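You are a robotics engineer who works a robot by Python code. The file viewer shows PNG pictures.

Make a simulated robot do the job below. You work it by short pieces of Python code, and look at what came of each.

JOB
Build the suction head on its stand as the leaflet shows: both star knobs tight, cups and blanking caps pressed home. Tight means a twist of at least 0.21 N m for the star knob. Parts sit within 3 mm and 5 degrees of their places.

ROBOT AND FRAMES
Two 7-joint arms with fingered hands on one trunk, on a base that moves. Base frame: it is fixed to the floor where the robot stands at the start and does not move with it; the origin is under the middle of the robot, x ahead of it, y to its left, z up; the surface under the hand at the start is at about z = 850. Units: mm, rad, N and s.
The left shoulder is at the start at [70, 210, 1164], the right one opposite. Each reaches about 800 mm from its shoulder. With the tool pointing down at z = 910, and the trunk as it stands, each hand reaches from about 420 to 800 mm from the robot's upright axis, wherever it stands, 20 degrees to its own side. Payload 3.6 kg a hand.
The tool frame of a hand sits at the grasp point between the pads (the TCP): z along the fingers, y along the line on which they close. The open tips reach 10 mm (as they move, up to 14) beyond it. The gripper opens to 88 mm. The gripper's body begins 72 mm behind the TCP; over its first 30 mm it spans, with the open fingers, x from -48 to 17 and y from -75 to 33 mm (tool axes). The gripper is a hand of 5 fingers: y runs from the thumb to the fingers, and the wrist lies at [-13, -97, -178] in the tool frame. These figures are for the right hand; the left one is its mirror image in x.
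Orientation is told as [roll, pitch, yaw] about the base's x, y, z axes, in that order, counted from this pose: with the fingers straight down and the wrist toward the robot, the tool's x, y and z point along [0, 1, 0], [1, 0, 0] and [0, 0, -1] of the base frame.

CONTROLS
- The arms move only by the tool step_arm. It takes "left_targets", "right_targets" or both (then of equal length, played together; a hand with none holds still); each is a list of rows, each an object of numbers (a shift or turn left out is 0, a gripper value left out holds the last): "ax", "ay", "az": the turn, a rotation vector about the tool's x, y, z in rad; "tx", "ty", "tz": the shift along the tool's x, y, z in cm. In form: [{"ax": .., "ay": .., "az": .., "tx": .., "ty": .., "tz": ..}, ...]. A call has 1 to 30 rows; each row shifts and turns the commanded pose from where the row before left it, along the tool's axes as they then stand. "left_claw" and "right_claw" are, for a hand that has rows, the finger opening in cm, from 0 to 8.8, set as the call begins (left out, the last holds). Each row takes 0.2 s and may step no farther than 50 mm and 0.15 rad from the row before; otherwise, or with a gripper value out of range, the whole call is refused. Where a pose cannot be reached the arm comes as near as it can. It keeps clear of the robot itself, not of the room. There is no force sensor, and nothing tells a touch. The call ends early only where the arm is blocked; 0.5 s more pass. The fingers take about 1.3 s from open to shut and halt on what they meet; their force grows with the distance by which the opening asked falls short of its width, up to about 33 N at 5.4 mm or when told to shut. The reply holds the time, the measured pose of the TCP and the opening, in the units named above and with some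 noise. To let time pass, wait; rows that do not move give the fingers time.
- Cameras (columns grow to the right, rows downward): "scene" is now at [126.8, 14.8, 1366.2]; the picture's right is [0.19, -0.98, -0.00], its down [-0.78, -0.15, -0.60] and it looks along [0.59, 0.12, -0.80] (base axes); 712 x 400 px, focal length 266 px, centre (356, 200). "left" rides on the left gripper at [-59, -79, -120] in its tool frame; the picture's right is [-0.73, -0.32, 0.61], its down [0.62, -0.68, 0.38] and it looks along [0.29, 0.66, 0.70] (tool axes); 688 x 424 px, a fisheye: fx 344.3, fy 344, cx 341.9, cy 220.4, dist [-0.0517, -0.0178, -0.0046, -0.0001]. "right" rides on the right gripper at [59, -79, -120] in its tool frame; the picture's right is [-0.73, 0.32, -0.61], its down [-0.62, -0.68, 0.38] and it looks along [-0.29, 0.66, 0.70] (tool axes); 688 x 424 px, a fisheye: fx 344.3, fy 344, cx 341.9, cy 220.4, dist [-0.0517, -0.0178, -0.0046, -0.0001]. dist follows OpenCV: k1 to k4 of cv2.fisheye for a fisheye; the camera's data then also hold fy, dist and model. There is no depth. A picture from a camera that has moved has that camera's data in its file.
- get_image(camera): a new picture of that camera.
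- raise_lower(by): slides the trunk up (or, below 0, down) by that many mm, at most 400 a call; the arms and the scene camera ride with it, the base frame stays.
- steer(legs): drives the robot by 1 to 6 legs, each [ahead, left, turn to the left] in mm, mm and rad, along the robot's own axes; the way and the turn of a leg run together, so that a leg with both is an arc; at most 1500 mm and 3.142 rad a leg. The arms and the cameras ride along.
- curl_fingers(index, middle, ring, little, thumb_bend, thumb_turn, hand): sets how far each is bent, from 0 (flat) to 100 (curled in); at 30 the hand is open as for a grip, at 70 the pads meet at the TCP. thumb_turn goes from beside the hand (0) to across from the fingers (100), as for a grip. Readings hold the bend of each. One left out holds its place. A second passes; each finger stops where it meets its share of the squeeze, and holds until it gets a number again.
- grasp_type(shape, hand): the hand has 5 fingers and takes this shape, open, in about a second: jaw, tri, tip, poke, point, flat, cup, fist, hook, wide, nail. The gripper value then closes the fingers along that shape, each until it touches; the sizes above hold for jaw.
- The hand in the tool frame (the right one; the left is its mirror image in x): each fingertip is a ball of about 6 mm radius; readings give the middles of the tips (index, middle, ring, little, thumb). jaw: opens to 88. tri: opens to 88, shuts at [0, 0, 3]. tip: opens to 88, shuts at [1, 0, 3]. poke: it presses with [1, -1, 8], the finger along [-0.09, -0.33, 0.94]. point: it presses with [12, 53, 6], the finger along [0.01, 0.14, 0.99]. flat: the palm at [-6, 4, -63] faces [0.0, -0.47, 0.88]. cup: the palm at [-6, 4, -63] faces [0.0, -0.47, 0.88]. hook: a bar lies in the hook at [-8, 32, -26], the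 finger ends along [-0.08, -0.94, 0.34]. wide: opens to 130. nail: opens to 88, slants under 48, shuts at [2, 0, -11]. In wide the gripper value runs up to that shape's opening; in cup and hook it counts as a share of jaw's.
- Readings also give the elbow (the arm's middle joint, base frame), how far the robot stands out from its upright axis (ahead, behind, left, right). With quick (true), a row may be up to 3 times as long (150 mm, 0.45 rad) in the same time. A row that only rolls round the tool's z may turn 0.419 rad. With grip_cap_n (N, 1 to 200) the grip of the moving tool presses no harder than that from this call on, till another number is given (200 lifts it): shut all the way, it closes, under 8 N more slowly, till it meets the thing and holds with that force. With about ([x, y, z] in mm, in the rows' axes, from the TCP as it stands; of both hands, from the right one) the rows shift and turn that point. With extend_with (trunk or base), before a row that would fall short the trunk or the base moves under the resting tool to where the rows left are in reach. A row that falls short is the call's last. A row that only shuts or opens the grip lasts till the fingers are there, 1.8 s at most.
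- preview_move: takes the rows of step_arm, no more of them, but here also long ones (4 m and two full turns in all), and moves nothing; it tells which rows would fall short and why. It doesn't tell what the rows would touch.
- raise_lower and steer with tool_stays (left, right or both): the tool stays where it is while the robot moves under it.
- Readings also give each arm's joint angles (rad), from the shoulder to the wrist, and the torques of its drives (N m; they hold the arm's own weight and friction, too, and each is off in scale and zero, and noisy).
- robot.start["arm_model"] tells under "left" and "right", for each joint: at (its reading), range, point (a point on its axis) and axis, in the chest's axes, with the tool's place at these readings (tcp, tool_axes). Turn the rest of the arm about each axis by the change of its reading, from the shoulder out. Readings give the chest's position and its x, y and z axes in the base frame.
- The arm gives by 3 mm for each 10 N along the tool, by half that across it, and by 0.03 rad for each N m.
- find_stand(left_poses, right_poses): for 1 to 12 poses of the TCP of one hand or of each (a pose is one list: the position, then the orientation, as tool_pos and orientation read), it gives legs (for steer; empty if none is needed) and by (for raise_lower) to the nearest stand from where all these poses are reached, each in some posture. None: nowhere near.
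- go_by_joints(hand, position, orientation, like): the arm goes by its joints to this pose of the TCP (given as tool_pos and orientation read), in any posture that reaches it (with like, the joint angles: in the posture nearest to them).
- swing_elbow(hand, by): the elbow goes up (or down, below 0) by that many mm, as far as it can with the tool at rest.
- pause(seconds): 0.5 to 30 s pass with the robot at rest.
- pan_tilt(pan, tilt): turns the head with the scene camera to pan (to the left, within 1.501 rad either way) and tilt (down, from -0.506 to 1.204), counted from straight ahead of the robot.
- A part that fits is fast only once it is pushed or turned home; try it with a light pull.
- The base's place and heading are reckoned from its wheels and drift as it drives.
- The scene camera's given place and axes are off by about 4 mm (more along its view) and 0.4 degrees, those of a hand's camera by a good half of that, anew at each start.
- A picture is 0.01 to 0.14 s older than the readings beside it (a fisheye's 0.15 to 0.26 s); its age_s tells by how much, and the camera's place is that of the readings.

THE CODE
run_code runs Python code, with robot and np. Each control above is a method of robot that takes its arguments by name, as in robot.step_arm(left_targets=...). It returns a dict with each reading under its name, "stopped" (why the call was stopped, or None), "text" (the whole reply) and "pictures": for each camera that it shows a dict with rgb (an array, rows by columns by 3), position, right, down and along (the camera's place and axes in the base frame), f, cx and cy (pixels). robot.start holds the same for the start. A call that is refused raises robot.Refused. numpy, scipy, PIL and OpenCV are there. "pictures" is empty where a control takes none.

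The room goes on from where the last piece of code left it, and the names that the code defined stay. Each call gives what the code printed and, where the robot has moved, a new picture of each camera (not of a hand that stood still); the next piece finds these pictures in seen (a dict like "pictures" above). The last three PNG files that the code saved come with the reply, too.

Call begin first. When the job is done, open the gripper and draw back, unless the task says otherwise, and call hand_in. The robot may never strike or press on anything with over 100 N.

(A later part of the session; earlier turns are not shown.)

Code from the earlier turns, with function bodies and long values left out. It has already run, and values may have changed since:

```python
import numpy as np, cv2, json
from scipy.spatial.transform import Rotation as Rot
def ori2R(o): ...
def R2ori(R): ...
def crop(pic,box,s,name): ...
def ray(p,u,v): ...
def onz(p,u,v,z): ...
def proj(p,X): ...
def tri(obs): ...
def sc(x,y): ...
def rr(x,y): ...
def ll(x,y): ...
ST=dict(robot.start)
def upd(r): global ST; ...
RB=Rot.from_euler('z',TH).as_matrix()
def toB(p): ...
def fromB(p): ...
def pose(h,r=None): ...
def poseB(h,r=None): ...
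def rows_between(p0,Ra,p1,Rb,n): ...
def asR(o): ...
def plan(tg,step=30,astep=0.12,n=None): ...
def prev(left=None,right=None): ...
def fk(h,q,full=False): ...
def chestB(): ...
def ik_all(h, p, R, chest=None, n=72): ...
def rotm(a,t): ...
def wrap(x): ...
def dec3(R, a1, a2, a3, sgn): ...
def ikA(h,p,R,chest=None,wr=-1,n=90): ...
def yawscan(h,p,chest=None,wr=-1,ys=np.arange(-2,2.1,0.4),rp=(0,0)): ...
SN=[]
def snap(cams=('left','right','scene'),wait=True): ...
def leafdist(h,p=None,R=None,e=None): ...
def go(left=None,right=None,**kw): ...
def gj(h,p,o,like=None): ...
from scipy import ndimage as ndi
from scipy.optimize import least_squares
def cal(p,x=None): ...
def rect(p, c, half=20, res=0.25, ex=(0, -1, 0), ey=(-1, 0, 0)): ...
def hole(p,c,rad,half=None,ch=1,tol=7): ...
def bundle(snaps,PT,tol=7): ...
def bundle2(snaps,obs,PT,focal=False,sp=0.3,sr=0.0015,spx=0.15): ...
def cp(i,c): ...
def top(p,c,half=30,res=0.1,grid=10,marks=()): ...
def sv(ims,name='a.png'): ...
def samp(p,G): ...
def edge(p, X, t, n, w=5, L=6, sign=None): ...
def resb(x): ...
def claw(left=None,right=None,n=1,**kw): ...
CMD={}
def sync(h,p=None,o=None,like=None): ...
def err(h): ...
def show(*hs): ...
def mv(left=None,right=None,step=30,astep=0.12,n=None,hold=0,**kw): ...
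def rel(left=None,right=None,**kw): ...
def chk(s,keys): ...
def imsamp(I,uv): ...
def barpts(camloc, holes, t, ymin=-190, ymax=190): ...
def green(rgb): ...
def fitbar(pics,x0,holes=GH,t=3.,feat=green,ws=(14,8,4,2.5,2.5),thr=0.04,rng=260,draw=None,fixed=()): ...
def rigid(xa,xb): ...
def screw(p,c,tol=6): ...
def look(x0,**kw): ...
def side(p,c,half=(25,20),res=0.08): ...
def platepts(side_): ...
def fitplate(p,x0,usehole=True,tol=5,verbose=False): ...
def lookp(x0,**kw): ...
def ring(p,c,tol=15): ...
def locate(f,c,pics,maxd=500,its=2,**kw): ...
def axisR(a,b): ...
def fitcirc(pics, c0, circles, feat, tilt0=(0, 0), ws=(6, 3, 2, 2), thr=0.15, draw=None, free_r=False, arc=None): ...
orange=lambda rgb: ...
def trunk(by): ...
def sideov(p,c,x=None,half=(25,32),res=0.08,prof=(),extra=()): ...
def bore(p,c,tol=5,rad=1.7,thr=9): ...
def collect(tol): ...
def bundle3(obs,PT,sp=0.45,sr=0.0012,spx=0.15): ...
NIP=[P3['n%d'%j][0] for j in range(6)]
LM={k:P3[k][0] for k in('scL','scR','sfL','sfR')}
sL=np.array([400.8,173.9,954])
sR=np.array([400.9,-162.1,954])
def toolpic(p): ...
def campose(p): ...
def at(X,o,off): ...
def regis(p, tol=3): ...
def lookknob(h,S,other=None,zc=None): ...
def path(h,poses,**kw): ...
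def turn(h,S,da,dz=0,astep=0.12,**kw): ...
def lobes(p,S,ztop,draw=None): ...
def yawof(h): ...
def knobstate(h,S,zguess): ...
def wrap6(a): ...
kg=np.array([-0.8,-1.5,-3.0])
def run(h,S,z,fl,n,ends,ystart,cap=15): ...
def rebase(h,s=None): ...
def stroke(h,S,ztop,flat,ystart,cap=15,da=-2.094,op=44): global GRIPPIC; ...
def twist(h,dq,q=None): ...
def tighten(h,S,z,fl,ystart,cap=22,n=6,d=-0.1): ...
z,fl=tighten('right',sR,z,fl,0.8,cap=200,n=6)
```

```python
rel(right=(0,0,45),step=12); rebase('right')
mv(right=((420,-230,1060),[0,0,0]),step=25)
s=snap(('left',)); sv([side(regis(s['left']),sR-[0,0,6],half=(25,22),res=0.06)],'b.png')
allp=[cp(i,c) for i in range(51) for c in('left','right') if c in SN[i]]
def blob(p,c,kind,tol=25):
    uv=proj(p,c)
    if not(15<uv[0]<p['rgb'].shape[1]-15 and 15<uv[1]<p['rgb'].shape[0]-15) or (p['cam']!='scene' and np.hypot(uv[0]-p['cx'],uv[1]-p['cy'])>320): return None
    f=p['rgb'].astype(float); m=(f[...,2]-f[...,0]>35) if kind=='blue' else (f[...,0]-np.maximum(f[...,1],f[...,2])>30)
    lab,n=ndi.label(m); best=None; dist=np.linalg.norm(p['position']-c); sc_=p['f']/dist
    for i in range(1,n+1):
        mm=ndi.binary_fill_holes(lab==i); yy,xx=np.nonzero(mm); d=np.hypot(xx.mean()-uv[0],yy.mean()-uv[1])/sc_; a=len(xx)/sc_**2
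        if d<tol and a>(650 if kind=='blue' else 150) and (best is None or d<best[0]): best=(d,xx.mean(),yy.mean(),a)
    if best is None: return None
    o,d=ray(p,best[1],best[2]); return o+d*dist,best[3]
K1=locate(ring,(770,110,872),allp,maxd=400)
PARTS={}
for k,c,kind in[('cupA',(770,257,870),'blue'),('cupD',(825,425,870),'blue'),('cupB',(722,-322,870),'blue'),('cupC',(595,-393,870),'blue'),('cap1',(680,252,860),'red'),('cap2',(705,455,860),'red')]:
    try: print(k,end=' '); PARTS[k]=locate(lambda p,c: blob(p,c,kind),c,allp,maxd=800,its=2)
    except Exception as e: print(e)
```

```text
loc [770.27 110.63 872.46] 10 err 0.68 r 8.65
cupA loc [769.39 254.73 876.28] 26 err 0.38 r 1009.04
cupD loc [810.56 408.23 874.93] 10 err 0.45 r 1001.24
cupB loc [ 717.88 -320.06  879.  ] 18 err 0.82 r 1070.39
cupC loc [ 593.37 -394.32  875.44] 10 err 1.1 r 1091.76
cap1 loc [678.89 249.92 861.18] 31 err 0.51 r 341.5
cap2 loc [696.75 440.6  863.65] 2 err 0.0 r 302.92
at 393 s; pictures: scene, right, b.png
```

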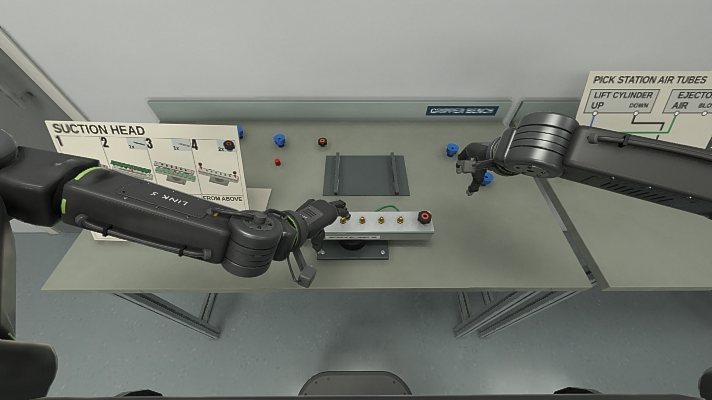

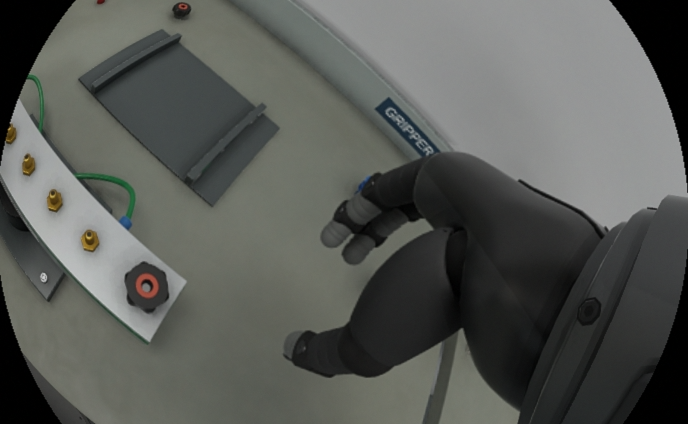

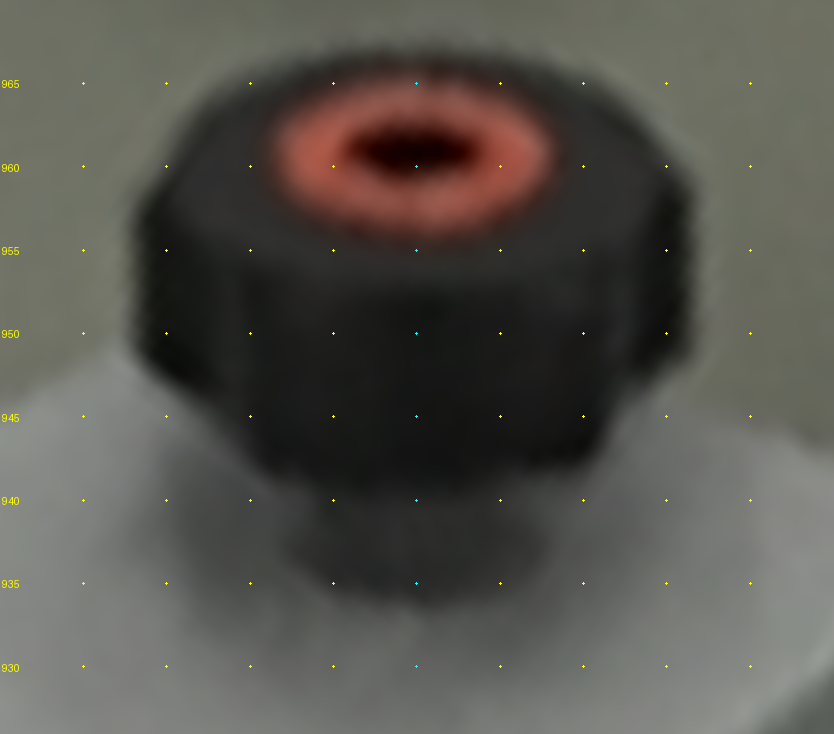

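```python
mv(left=((400,120,1060),[0,0,-0.3]),step=25)
r=upd(robot.pan_tilt(pan=0,tilt=1.2)); s=snap(('scene',)); sc1=cal(s['scene'])
mv(right=((430,-260,1060),[0,0,1.2]),step=25)
mv(right=((400,-260,1040),Rot.from_euler('y',0.45).as_matrix()@ori2R([0,0,2.0])),step=25); show('right'); s=snap(('right',)); rb=cal(s['right'])
sv([SN[45]['left']['rgb'],SN[45]['right']['rgb']])
```

```text
!! off right [8.2 1.4 6.7] [-0.044 -0.108 -0.193] ['right hand out of reach, approached as far as the arm can: row 7 (row 7: joint 5, 6 at its end (1 is at the shoulder); short by 4.0 mm and 0.105 rad)', "right joints allow a turn about the tool's z of: [3.142, 0.0]"]
Traceback (most recent call last):
  File "code62", line 5, in <module>
    mv(right=((400,-260,1040),Rot.from_euler('y',0.45).as_matrix()@ori2R([0,0,2.0])),step=25); show('right'); s=snap(('right',)); rb=cal(s['right'])
    ~~^^^^^^^^^^^^^^^^^^^^^^^^^^^^^^^^^^^^^^^^^^^^^^^^^^^^^^^^^^^^^^^^^^^^^^^^^^^^^^^^^^^^^^^
  File "code19", line 24, in mv
    print('!! off',h,e.round(1),an.round(3),[l for l in r['text'].split('\n') if ':' not in l[:30] or 'short' in l]); raise RuntimeError('off target')
                                                                                                                      ^^^^^^^^^^^^^^^^^^^^^^^^^^^^^^^^
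RuntimeError: off target
at 401 s; pictures: scene, right, left
```

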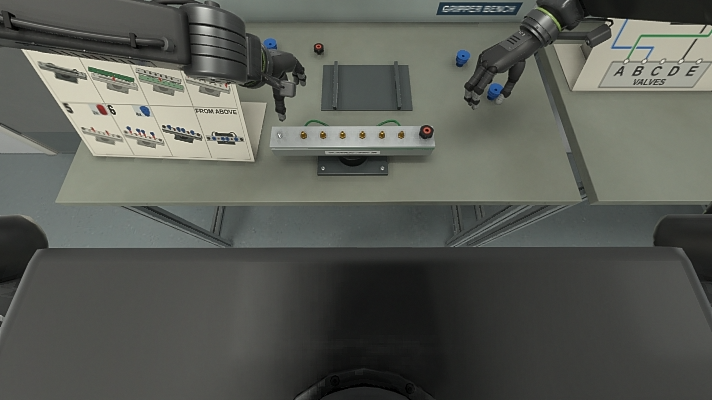

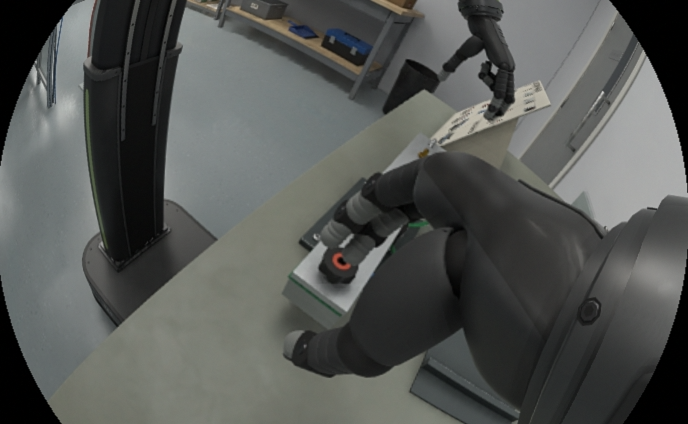

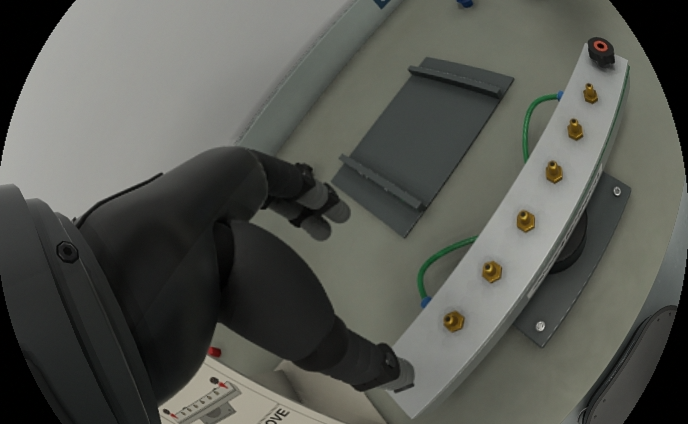

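```python
rebase('right'); rb=cal(SN[-1]['right'])
mv(right=((430,-260,1060),[0,0,1.0]),step=25); mv(right=((420,-260,1080),[0,0,0.2]),step=25); show('right')
upd(robot.pan_tilt(pan=0,tilt=0.92))
L45,R45=cp(45,'left'),cp(45,'right')
print('col front right',tri([(rb,115,267),(L45,614,158),(R45,36,184)]))
print('col front left',tri([(rb,168,231),(L45,667,196),(R45,105,143)]))
for uv in((122,72),(172,10),(181,50)):
    o,d=ray(rb,*uv); print([ (o+d*(y-o[1])/d[1]).round(0) for y in((-90,) if uv[0]<150 else (90,))])
s0=cp(0,'scene')
print('legs',onz(s0,210,333,0),onz(s0,464,332,0),onz(s0,195,313,0),onz(s0,473,312,0))
print('table edge',onz(s0,356,270,850),'left corner',onz(s0,0,270,850),onz(s0,112,97,850),'back',onz(s0,356,95,850))
o,d=ray(s0,356,68); xb_=onz(s0,356,95,850)[0]; print('rail top',o+d*(xb_+10-o[0])/d[0])
print('leaflet',tri([(cp(50,'left'),155,68),(cp(11,'left'),105,105),(s0,216,75)]), onz(s0,240,222,852),onz(s0,57,216,852),onz(s0,262,162,853))
sv([L45['rgb'],R45['rgb']])
```

```text
right [ 418.9 -258.1 1080.8] [ 0.    -0.003  0.198] err [-1.1  1.9  0.8] [ 1. -3. -2.] w 44.6 q [ 1.96  1.24 -2.09  2.16  1.08 -0.91  0.91] elb [ 124. -493. 1315.]
col front right (array([-137.773, -119.471,  209.75 ]), [array([3. , 6.8]), array([ 1. , -3.9]), array([ 0.3, -4.1])])
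col front left (array([-103.268,  123.212,  257.904]), [array([ 7.6, -0.2]), array([-2.1,  5.3]), array([-9.2, -5.5])])
[array([-59., -90., 905.])]
[array([-183.,   90.,  958.])]
[array([-117.,   90.,  880.])]
legs [312.523 674.938   0.   ] [ 312.047 -511.691    0.   ] [401.287 776.451   0.   ] [ 400.849 -577.988    0.   ]
table edge [269.867  -2.165 850.   ] left corner [272.115 714.239 850.   ] [887.626 825.561 850.   ] back [901.02   -5.122 850.   ]
rail top [911.02   -4.834 938.349]
leaflet (array([ 533.255,  253.551, 1113.359]), [array([ 0.4, -0.9]), array([-0.1, -0.7]), array([-0.5,  0.5])]) [383.638 260.513 852.   ] [400.863 684.533 852.   ] [573.641 249.904 853.   ]
at 407 s; pictures: scene, right, a.png
```

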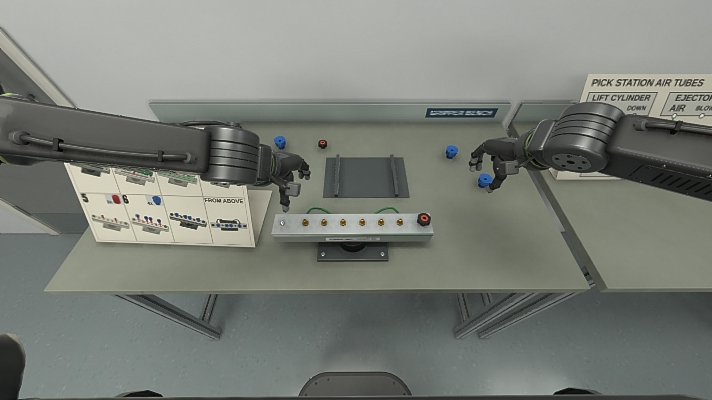

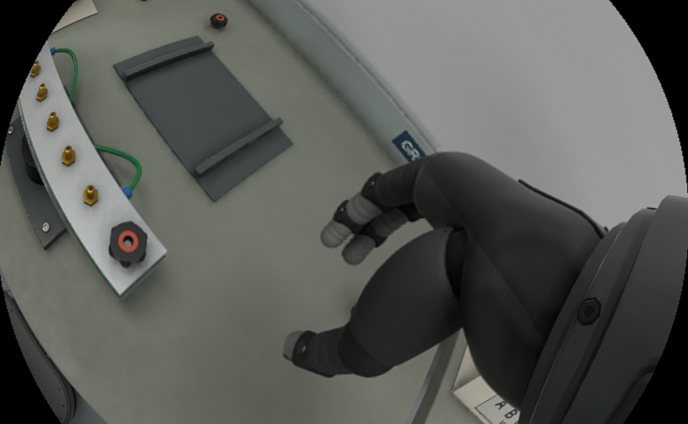

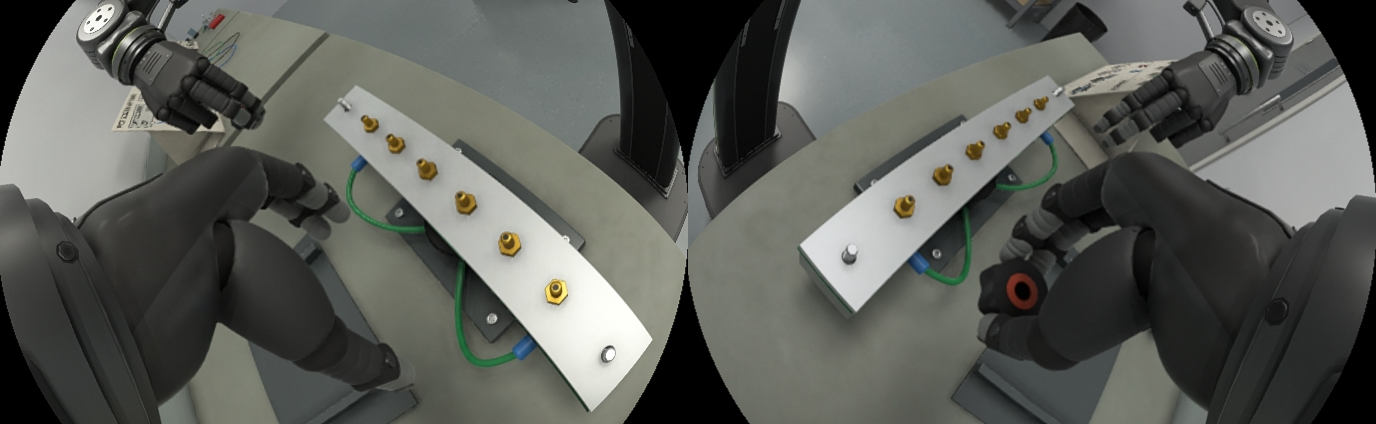

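```python
TB=np.zeros(3)
def toBv(v): return np.asarray(v,float)@RB
def toB(p): return np.asarray(p,float)@RB+TB
def fromB(p): return (np.asarray(p,float)-TB)@RB.T
def snap(cams=('left','right','scene'),wait=True):
    if wait: upd(robot.pause(seconds=0.5))
    s={'st':dict(ST)}
    for c in cams:
        p=dict(robot.get_image(camera=c)['pictures'][c]); p['position']=toB(p['position'])
        for k in('right','down','along'): p[k]=toBv(p[k])
        p['cam']=c; s[c]=p
    SN.append(s); return s
def baseB():
    x,y,a=ST['robot x, y, heading']; p=toB([x,y,0]); return np.array([p[0],p[1],a-np.arctan2(RB[1,0],RB[0,0])])
def drive(x,y,a=0):
    b=baseB(); d=Rot.from_euler('z',-b[2]).apply([x-b[0],y-b[1],0]); da=a-b[2]
    legs=[[float(d[0]),float(d[1]),0.]]+([[0,0,float(da)]] if abs(da)>0.02 else [])
    r=upd(robot.steer(legs=legs)); 
    if not r['text'].startswith('time_s'): print(r['text'][:300])
    s=snap(('left','right')); rebase('left',s); rebase('right',s); print('base',baseB().round(3)); return r
LEAF=np.array([[533,253.5,1114],[384,260,852],[401,684,852],[550,677,1114]],float)
mv(left=((380,120,1060),[0,0,0]),right=((380,-230,1080),[0,0,0.2]),step=25)
print(baseB()); drive(100,-100); show(); print(leafdist('left'))
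```

```text
[-72.096  -1.226  -0.003]
base [ 107.08  -106.854   -0.004]
left [ 556.3   18.1 1060.8] [ 0.001  0.002 -0.006] err [ 2.2 -0.2  2.6] [ 1. -0. -1.] w 75.4 q [ 1.94  0.76 -2.12  2.32  0.88 -1.22  1.76] elb [ 411.  297. 1350.]
right [ 556.2 -334.  1079.9] [ 0.001 -0.005  0.192] err [0.6 1.2 0.9] [ 1. -0. -1.] w 44.6 q [ 1.93  1.26 -2.04  2.33  1.   -1.02  1.06] elb [ 288. -597. 1306.]
leaflet dist: forearm 223.0 hand 231.0
at 411 s; pictures: scene, right, left
```

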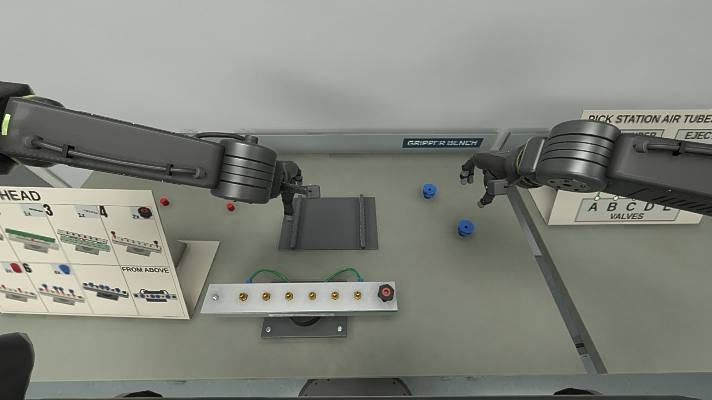

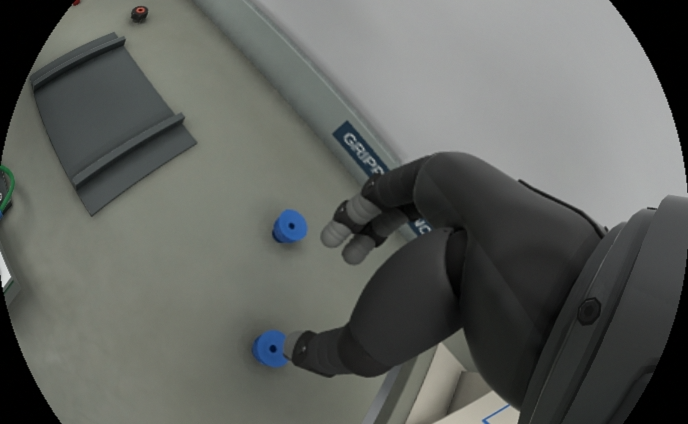

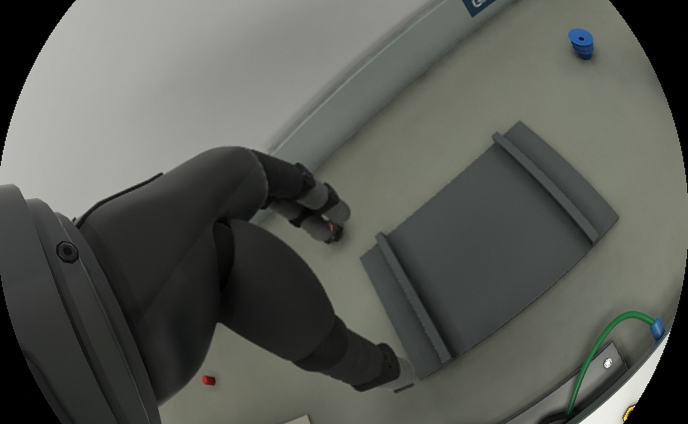

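```python
mv(left=((700,100,1000),[0,0,0]),step=25); print(leafdist('left'))
mv(left=((760,115,930),[0,0,0]),step=20,left_claw=4.8); show('left'); print(leafdist('left'))
s=snap(('left',)); p=cal(s['left']); h=ring(p,K1); print(h)
K1n=h[0]; print(lobes(p,K1n,872.5)); sv([top(p,K1n,25,0.08,grid=5,marks=[(K1n,16)])])
```

```text
leaflet dist: forearm 133.0 hand 169.0
left [761.1 115.8 930.3] [-0.001  0.001  0.003] err [1.1 0.8 0.3] [-1.  1.  3.] w 47.5 q [ 1.55  0.6  -2.11  1.29  1.02 -0.61  1.16] elb [ 444.  262. 1256.]
leaflet dist: forearm 92.0 hand 181.0
(array([771.337, 109.923, 872.464]), np.float64(8.202315377002156))
(np.float64(0.6130605005954106), array([15.07,  1.38,  0.09,  0.3 , -0.04]), 105, np.float64(0.12))
at 416 s; pictures: scene, left, a.png
```

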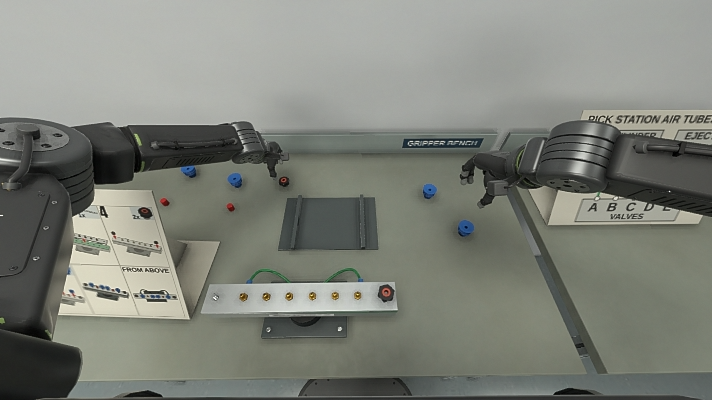

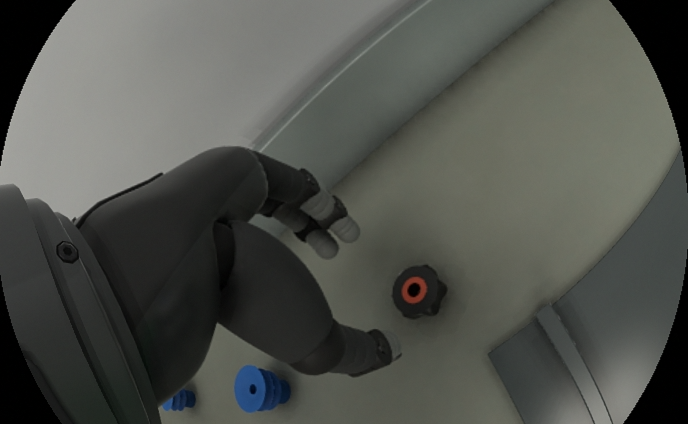

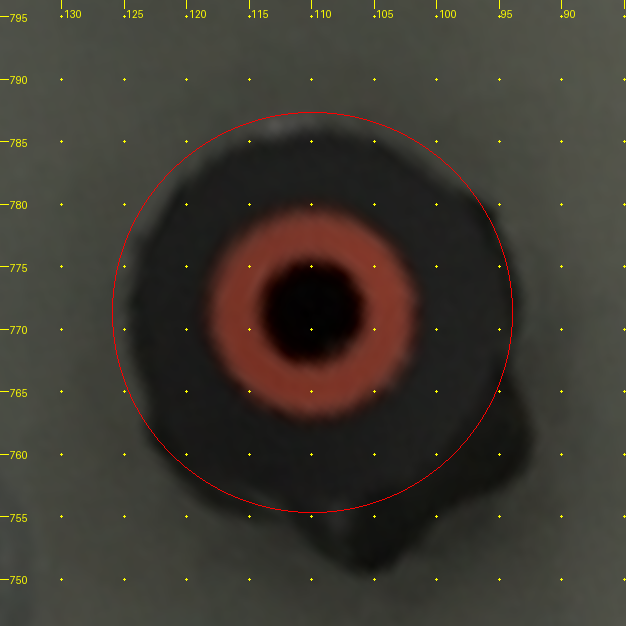

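```python
kgl=kg*[-1,1,1]
print(ikA('left',K1n,[0,0,0.61]))
mv(left=at(K1n+[0,0,35],[0,0,0.61],kgl),step=15); show('left'); print(leafdist('left'))
s=snap(('left',)); rebase('left',s); K1n=ring(cal(s['left']),K1n)[0]; print(K1n)
mv(left=at(K1n,[0,0,0.61],kgl),step=8); show('left'); print(leafdist('left'))
s=snap(('left',)); x,q=fitcirc([toolpic(s['left'])],kgl,[(8.1,0,1)],orange); print(x,q)
d=x[:3]-kgl; d[2]=0
if np.linalg.norm(d)>1.2: rel(left=CMD['left'][1]@d)
claw(left=0,grip_cap_n=15); print(ST['left_width'],ST['left_fingertips'])
rel(left=(0,0,25),step=7); s=snap(('left',)); x,q=fitcirc([toolpic(s['left'])],kgl,[(8.1,0,1)],orange,draw='a.png'); print(x,q)
```

```text
(np.float64(0.47592105539812257), array([ 1.351,  0.355, -2.027,  0.961,  0.929, -0.938,  1.683]), array([ 464.762,  186.387, 1200.243]))
left [773.6 110.5 905.2] [ 0.001 -0.001  0.613] err [0.5 0.4 0.7] [ 1. -0.  3.] w 47.5 q [ 1.44  0.4  -2.05  1.07  0.96 -0.99  1.7 ] elb [ 466.  202. 1226.]
leaflet dist: forearm 115.0 hand 245.0
[771.462 110.043 872.464]
left [774.2 110.8 870.4] [ 0.    -0.002  0.61 ] err [1.1 0.5 0.9] [ 1. -2. -0.] w 47.5 q [ 1.36  0.34 -2.07  0.95  0.95 -0.92  1.7 ] elb [ 464.  184. 1202.]
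leaflet dist: forearm 112.0 hand 252.0
[ 1.675 -1.278 -1.944 -0.012  0.008 -0.   ] (66, np.float64(0.09))
23.8 [[-7.4, 15.7, 3.0], [8.2, 18.2, 3.1], [20.9, -5.9, -50.3], [29.5, -7.5, -54.9], [-0.3, -19.9, 1.8]]
[ 3.421  1.017 -1.668 -0.008 -0.006 -0.   ] (66, np.float64(0.09))
at 424 s; pictures: scene, left, a.png
```

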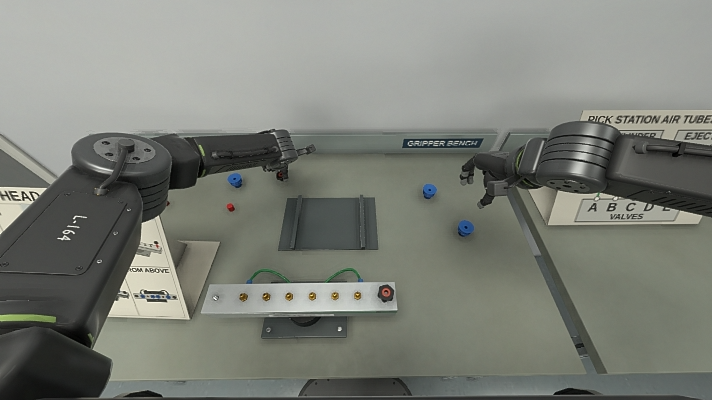

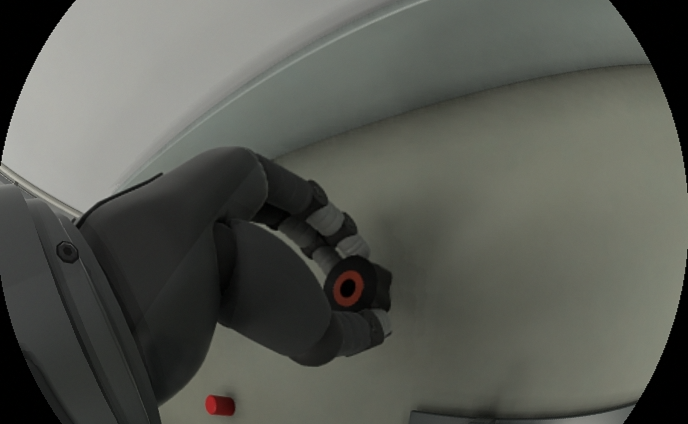

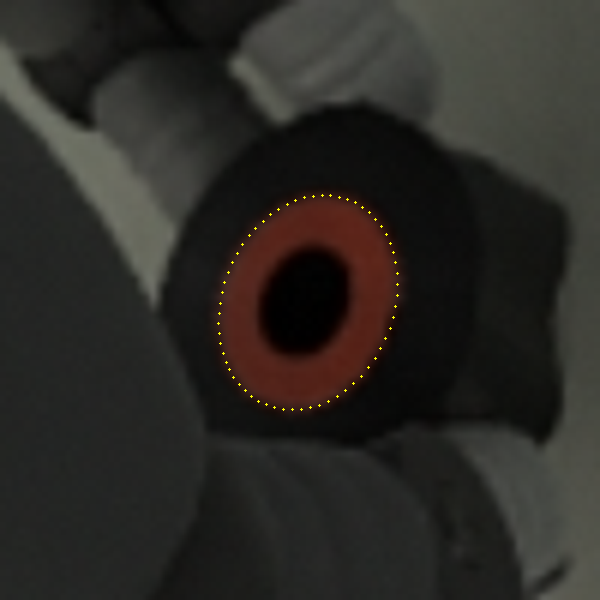

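```python
def reloc(cams=('left','right'),tol=8,verbose=True):
    global RB,TB
    s=snap(('left','right'))
    d=np.zeros(3); c0=np.array([400,6,0.])
    def T(X,d): return (X-c0)@Rot.from_euler('z',d[2]).as_matrix().T+c0+[d[0],d[1],0]
    for t in(tol,2.5):
        M=[]
        for c in cams:
            q=cal(s[c])
            for j,X in enumerate(NIP):
                if j in FREE and np.linalg.norm(q['position']-X)<290:
                    h=bore(q,T(X,d),t)
                    if h: M.append((q,X,proj(q,h[0])))
            for X in LM.values():
                if np.linalg.norm(q['position']-X)<400:
                    h=screw(q,T(X,d),t+1)
                    if h: M.append((q,X,proj(q,h[0])))
        if len(M)<2: print('reloc: too few',len(M)); return None
        o=least_squares(lambda d:np.r_[np.concatenate([proj(q,T(X,d))-uv for q,X,uv in M]),d[2]*100],d,x_scale=[1,1,.003],loss='soft_l1',f_scale=0.7); d=o.x
    if verbose: print('reloc',d,len(M),'max res',np.abs(o.fun).max().round(1))
    Rd=Rot.from_euler('z',d[2]).as_matrix()
    f=lambda P:(P-c0-[d[0],d[1],0])@Rd+c0
    TB=f(TB); RB=RB@Rd
    for h in CMD: CMD[h]=(f(CMD[h][0]),Rd.T@CMD[h][1])
    return d
FREE=set(range(6))
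mv(left=((720,80,990),[0,0,0.3]),step=20); mv(left=((570,30,1050),[0,0,0]),right=((570,-270,1060),[0,0,0.2]),step=25)
drive(-66,0)
mv(left=((400,150,1020),[0,0,0]),right=((400,-150,1030),[0,0,0.2]),step=25); reloc(); show()
```

```text
base [-73.98    3.429   0.005]
reloc [-2.012  2.404 -0.001] 14 max res 0.8
left [ 401.   147.3 1019.2] [ 0.001 -0.002  0.   ] err [-0.8 -0.3 -0.8] [ 1. -2. -1.] w 22.2 q [ 1.77  0.82 -2.07  2.22  0.76 -1.17  1.65] elb [ 220.  424. 1307.]
right [ 401.9 -152.6 1031.3] [ 0.    -0.001  0.203] err [-0.3 -0.2  1.3] [ 0. -1.  2.] w 44.6 q [ 1.75  0.95 -2.    2.23  0.81 -1.04  1.35] elb [ 196. -442. 1297.]
at 433 s; pictures: scene, right, left
```

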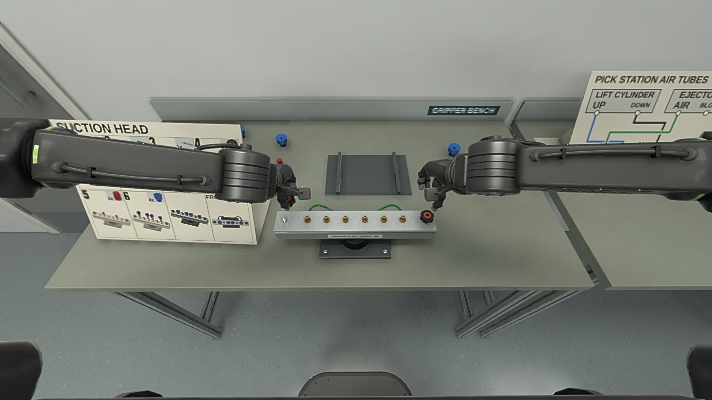

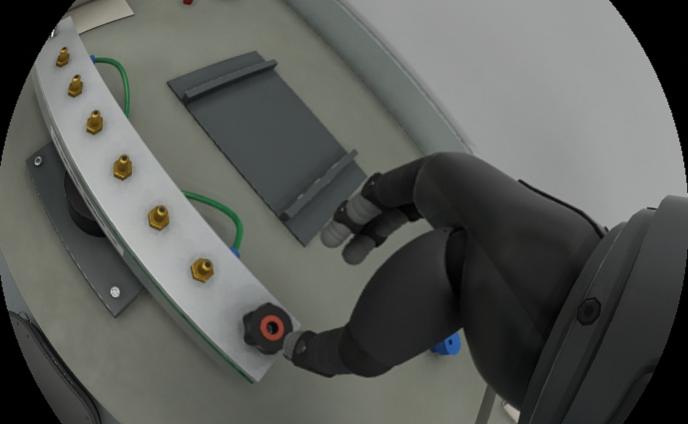

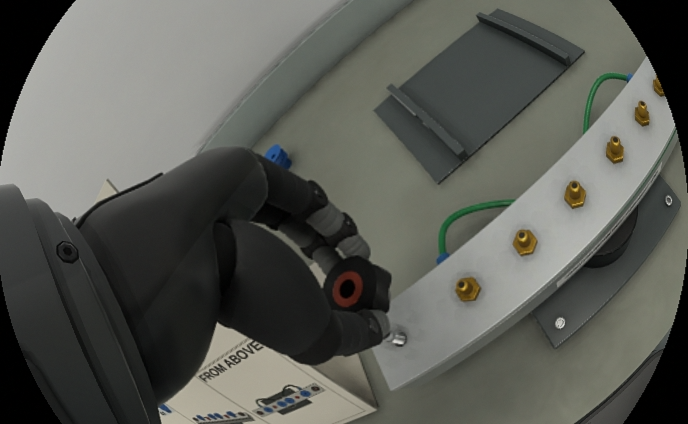

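```python
KH=23.0
kt=np.array([2.5,0,-3.0])
mv(left=at(sL+[0,0,KH+25],[0,0,0.1],kt),right=((450,-40,1020),[0,0,1.0]),step=25)
mv(left=at(sL+[0,0,KH+6],[0,0,0.1],kt),right=((465,35,1005),[0,0,1.4]),step=12); show()
x=lookknob('left',sL,'right')
```

```text
left [400.8 173.5 980.4] [-0.004  0.004  0.094] err [-0.2  2.1  0.4] [-4.  4. -6.] w 22.2 q [ 1.7   0.85 -2.12  2.19  0.66 -1.17  1.74] elb [ 216.  426. 1281.]
right [ 464.5   36.7 1006.2] [0.002 0.003 1.397] err [-0.5  1.7  1.2] [-3.  2. -3.] w 44.6 q [ 1.57  0.37 -1.85  1.43  1.93 -0.7  -0.52] elb [ 295. -291. 1264.]
own cam: top-stud [ 1.47  3.14 28.07] tilt [ 0.008 -0.016] bottom-stud [1.83 3.33 5.07] (66, np.float64(0.1)) nreg 4 in hand [ 4.5  2.  -1.1]
both: top-stud [ 0.5   2.27 29.61] [0.011 0.012] (129, np.float64(0.11)) 6
at 439 s; pictures: scene, right, left, a.png
```

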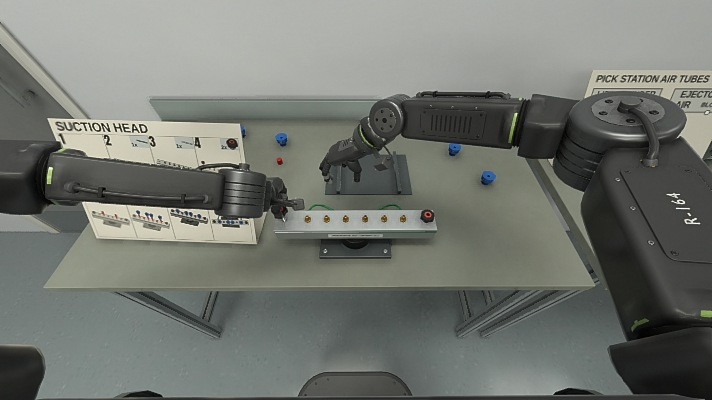

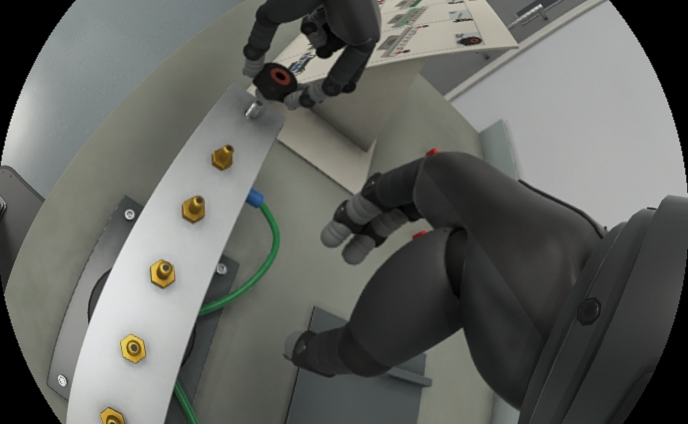

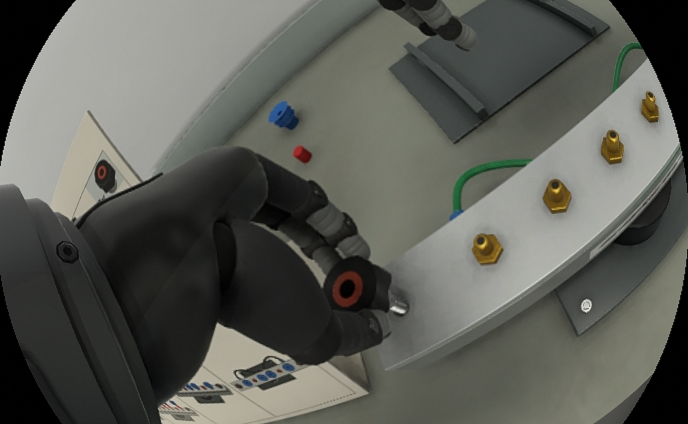

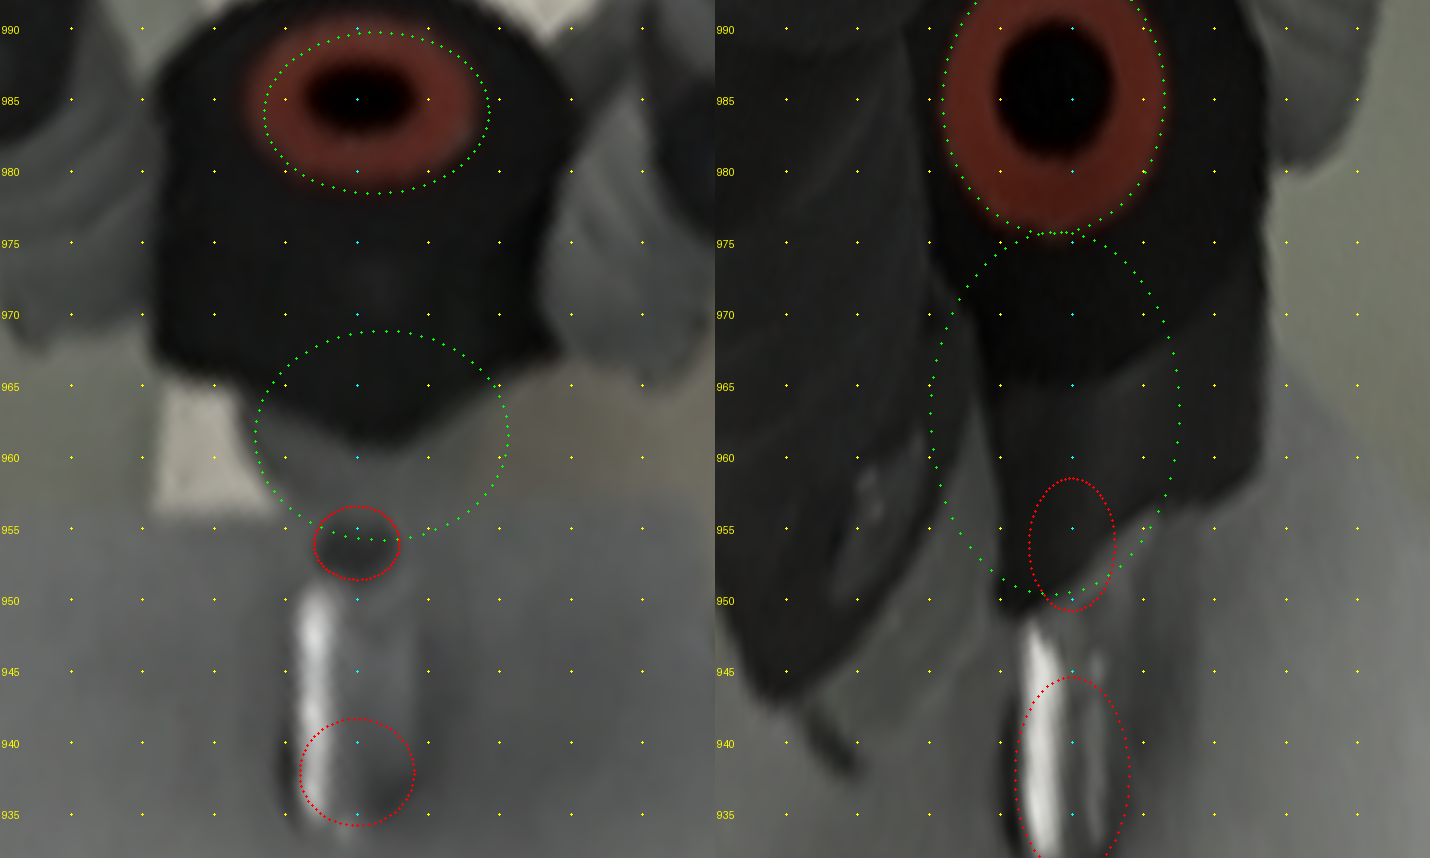

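```python
def lookknob(h,S,other):
    s=snap((h,other)); p=regis(s[h]); P,R=campose(s[h]); po=regis(s[other])
    x,q=fitcirc([p],P+R@kt,[(8.1,0,1)],orange); x,q=fitcirc([p,po],x[:3],[(8.1,0,1)],orange)
    print('top-stud',(x[:3]-S).round(2),'tilt',x[3:5],q,p['n'],po['n'],'in hand',(R.T@(x[:3]-P)).round(1))
    sv([sideov(pp,S+[0,0,8],x,half=(25,30),res=0.08,prof=[(8,0),(8,-KH)],extra=[(S,3),(S-[0,0,16],4)]) for pp in(po,p)])
    return x
rel(left=(-0.4,-2.3,-3.5),n=2); x=lookknob('left',sL,'right')
d=sL-x[:3]
if np.hypot(d[0],d[1])>0.6: rel(left=(d[0],d[1],-0.5)); x=lookknob('left',sL,'right')
d=sL-x[:3]
if np.hypot(d[0],d[1])<1.0:
    rel(left=(0,0,-9),step=2); x=lookknob('left',sL,'right'); show('left')
```

```text
top-stud [-0.62 -0.82 26.11] tilt [0.008 0.015] (129, np.float64(0.1)) 4 6 in hand [ 3.4 -0.1 -3. ]
top-stud [-0.43 -0.26 25.29] tilt [0.001 0.005] (129, np.float64(0.15)) 4 6 in hand [ 3.1 -0.2 -3.9]
top-stud [-0.26  1.46 16.83] tilt [-0.037 -0.001] (129, np.float64(0.14)) 4 6 in hand [ 4.4  1.1 -3. ]
left [401.5 172.1 967.5] [-0.004  0.004  0.094] err [0.2 2.2 0.5] [-4.  4. -6.] w 22.2 q [ 1.66  0.84 -2.12  2.17  0.62 -1.16  1.76] elb [ 220.  424. 1276.]
at 443 s; pictures: scene, left, a.png
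```

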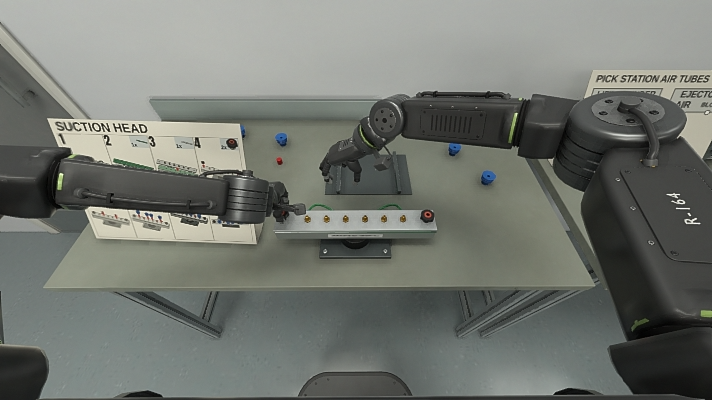

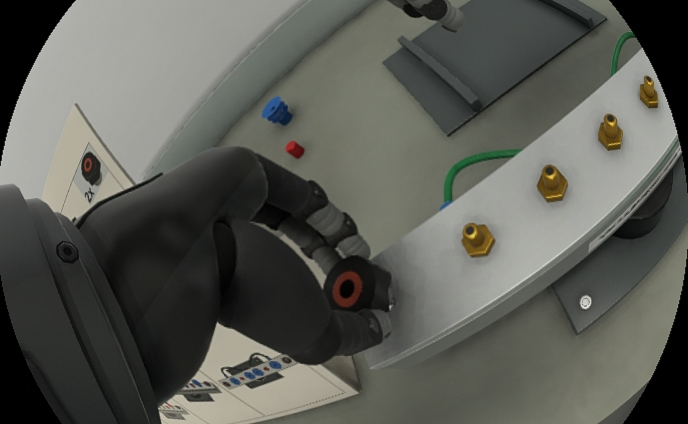

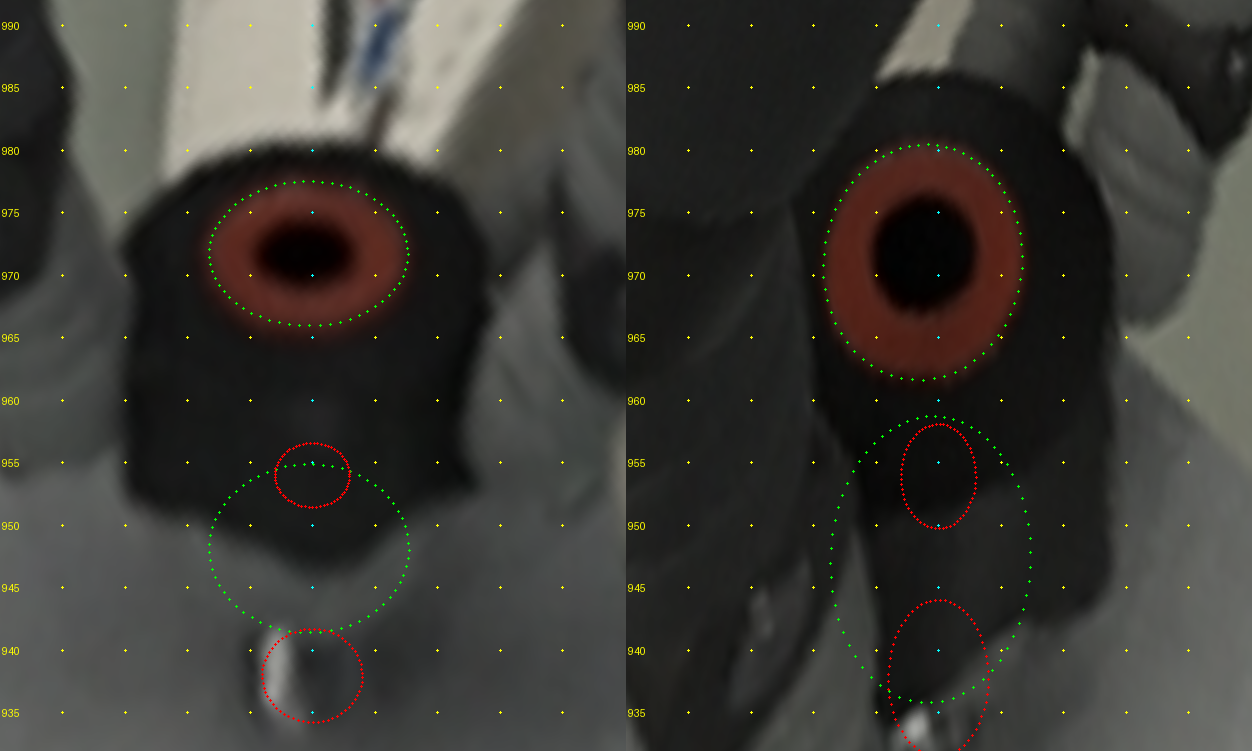

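```python
rel(left=(0.2,-1,-7),step=2); x=lookknob('left',sL,'right'); show('left')
mv(right=((450,-40,1015),[0,0,1.2]),step=20)
turn('left',sL,-0.9,0); show('left'); print(leafdist('left'))
turn('left',sL,-0.9,-0.3); show('left'); print(leafdist('left'))
x=lookknob('left',sL,'right')
```

```text
top-stud [ 0.09 -0.12 12.03] tilt [ 0.012 -0.   ] (129, np.float64(0.15)) 4 6 in hand [ 3.5 -0.5 -2.9]
left [401.9 169.8 962.7] [-0.004  0.002  0.094] err [0.4 0.9 2.7] [-4.  2. -6.] w 23.0 q [ 1.64  0.83 -2.12  2.16  0.6  -1.16  1.77] elb [ 220.  424. 1271.]
left [397.8 169.3 962.5] [ 0.004 -0.007 -0.796] err [ 0.4 -1.   2.5] [-2. -8.  4.] w 23.4 q [ 1.74  0.98 -2.24  2.04  1.03 -0.45  0.56] elb [ 188.  458. 1286.]
leaflet dist: forearm 183.0 hand 98.0
left [395.5 173.  960.9] [ 0.008 -0.003 -1.695] err [-0.3 -1.3  1.2] [-4. -8.  5.] w 23.4 q [ 1.48  0.91 -1.87  1.68  2.13 -0.88 -1.26] elb [ 201.  443. 1250.]
leaflet dist: forearm 112.0 hand 84.0
top-stud [-0.11 -0.23 11.48] tilt [ 0.001 -0.004] (86, np.float64(0.1)) 2 7 in hand [ 4.8 -0.4 -4.9]
at 451 s; pictures: scene, right, left, a.png
```

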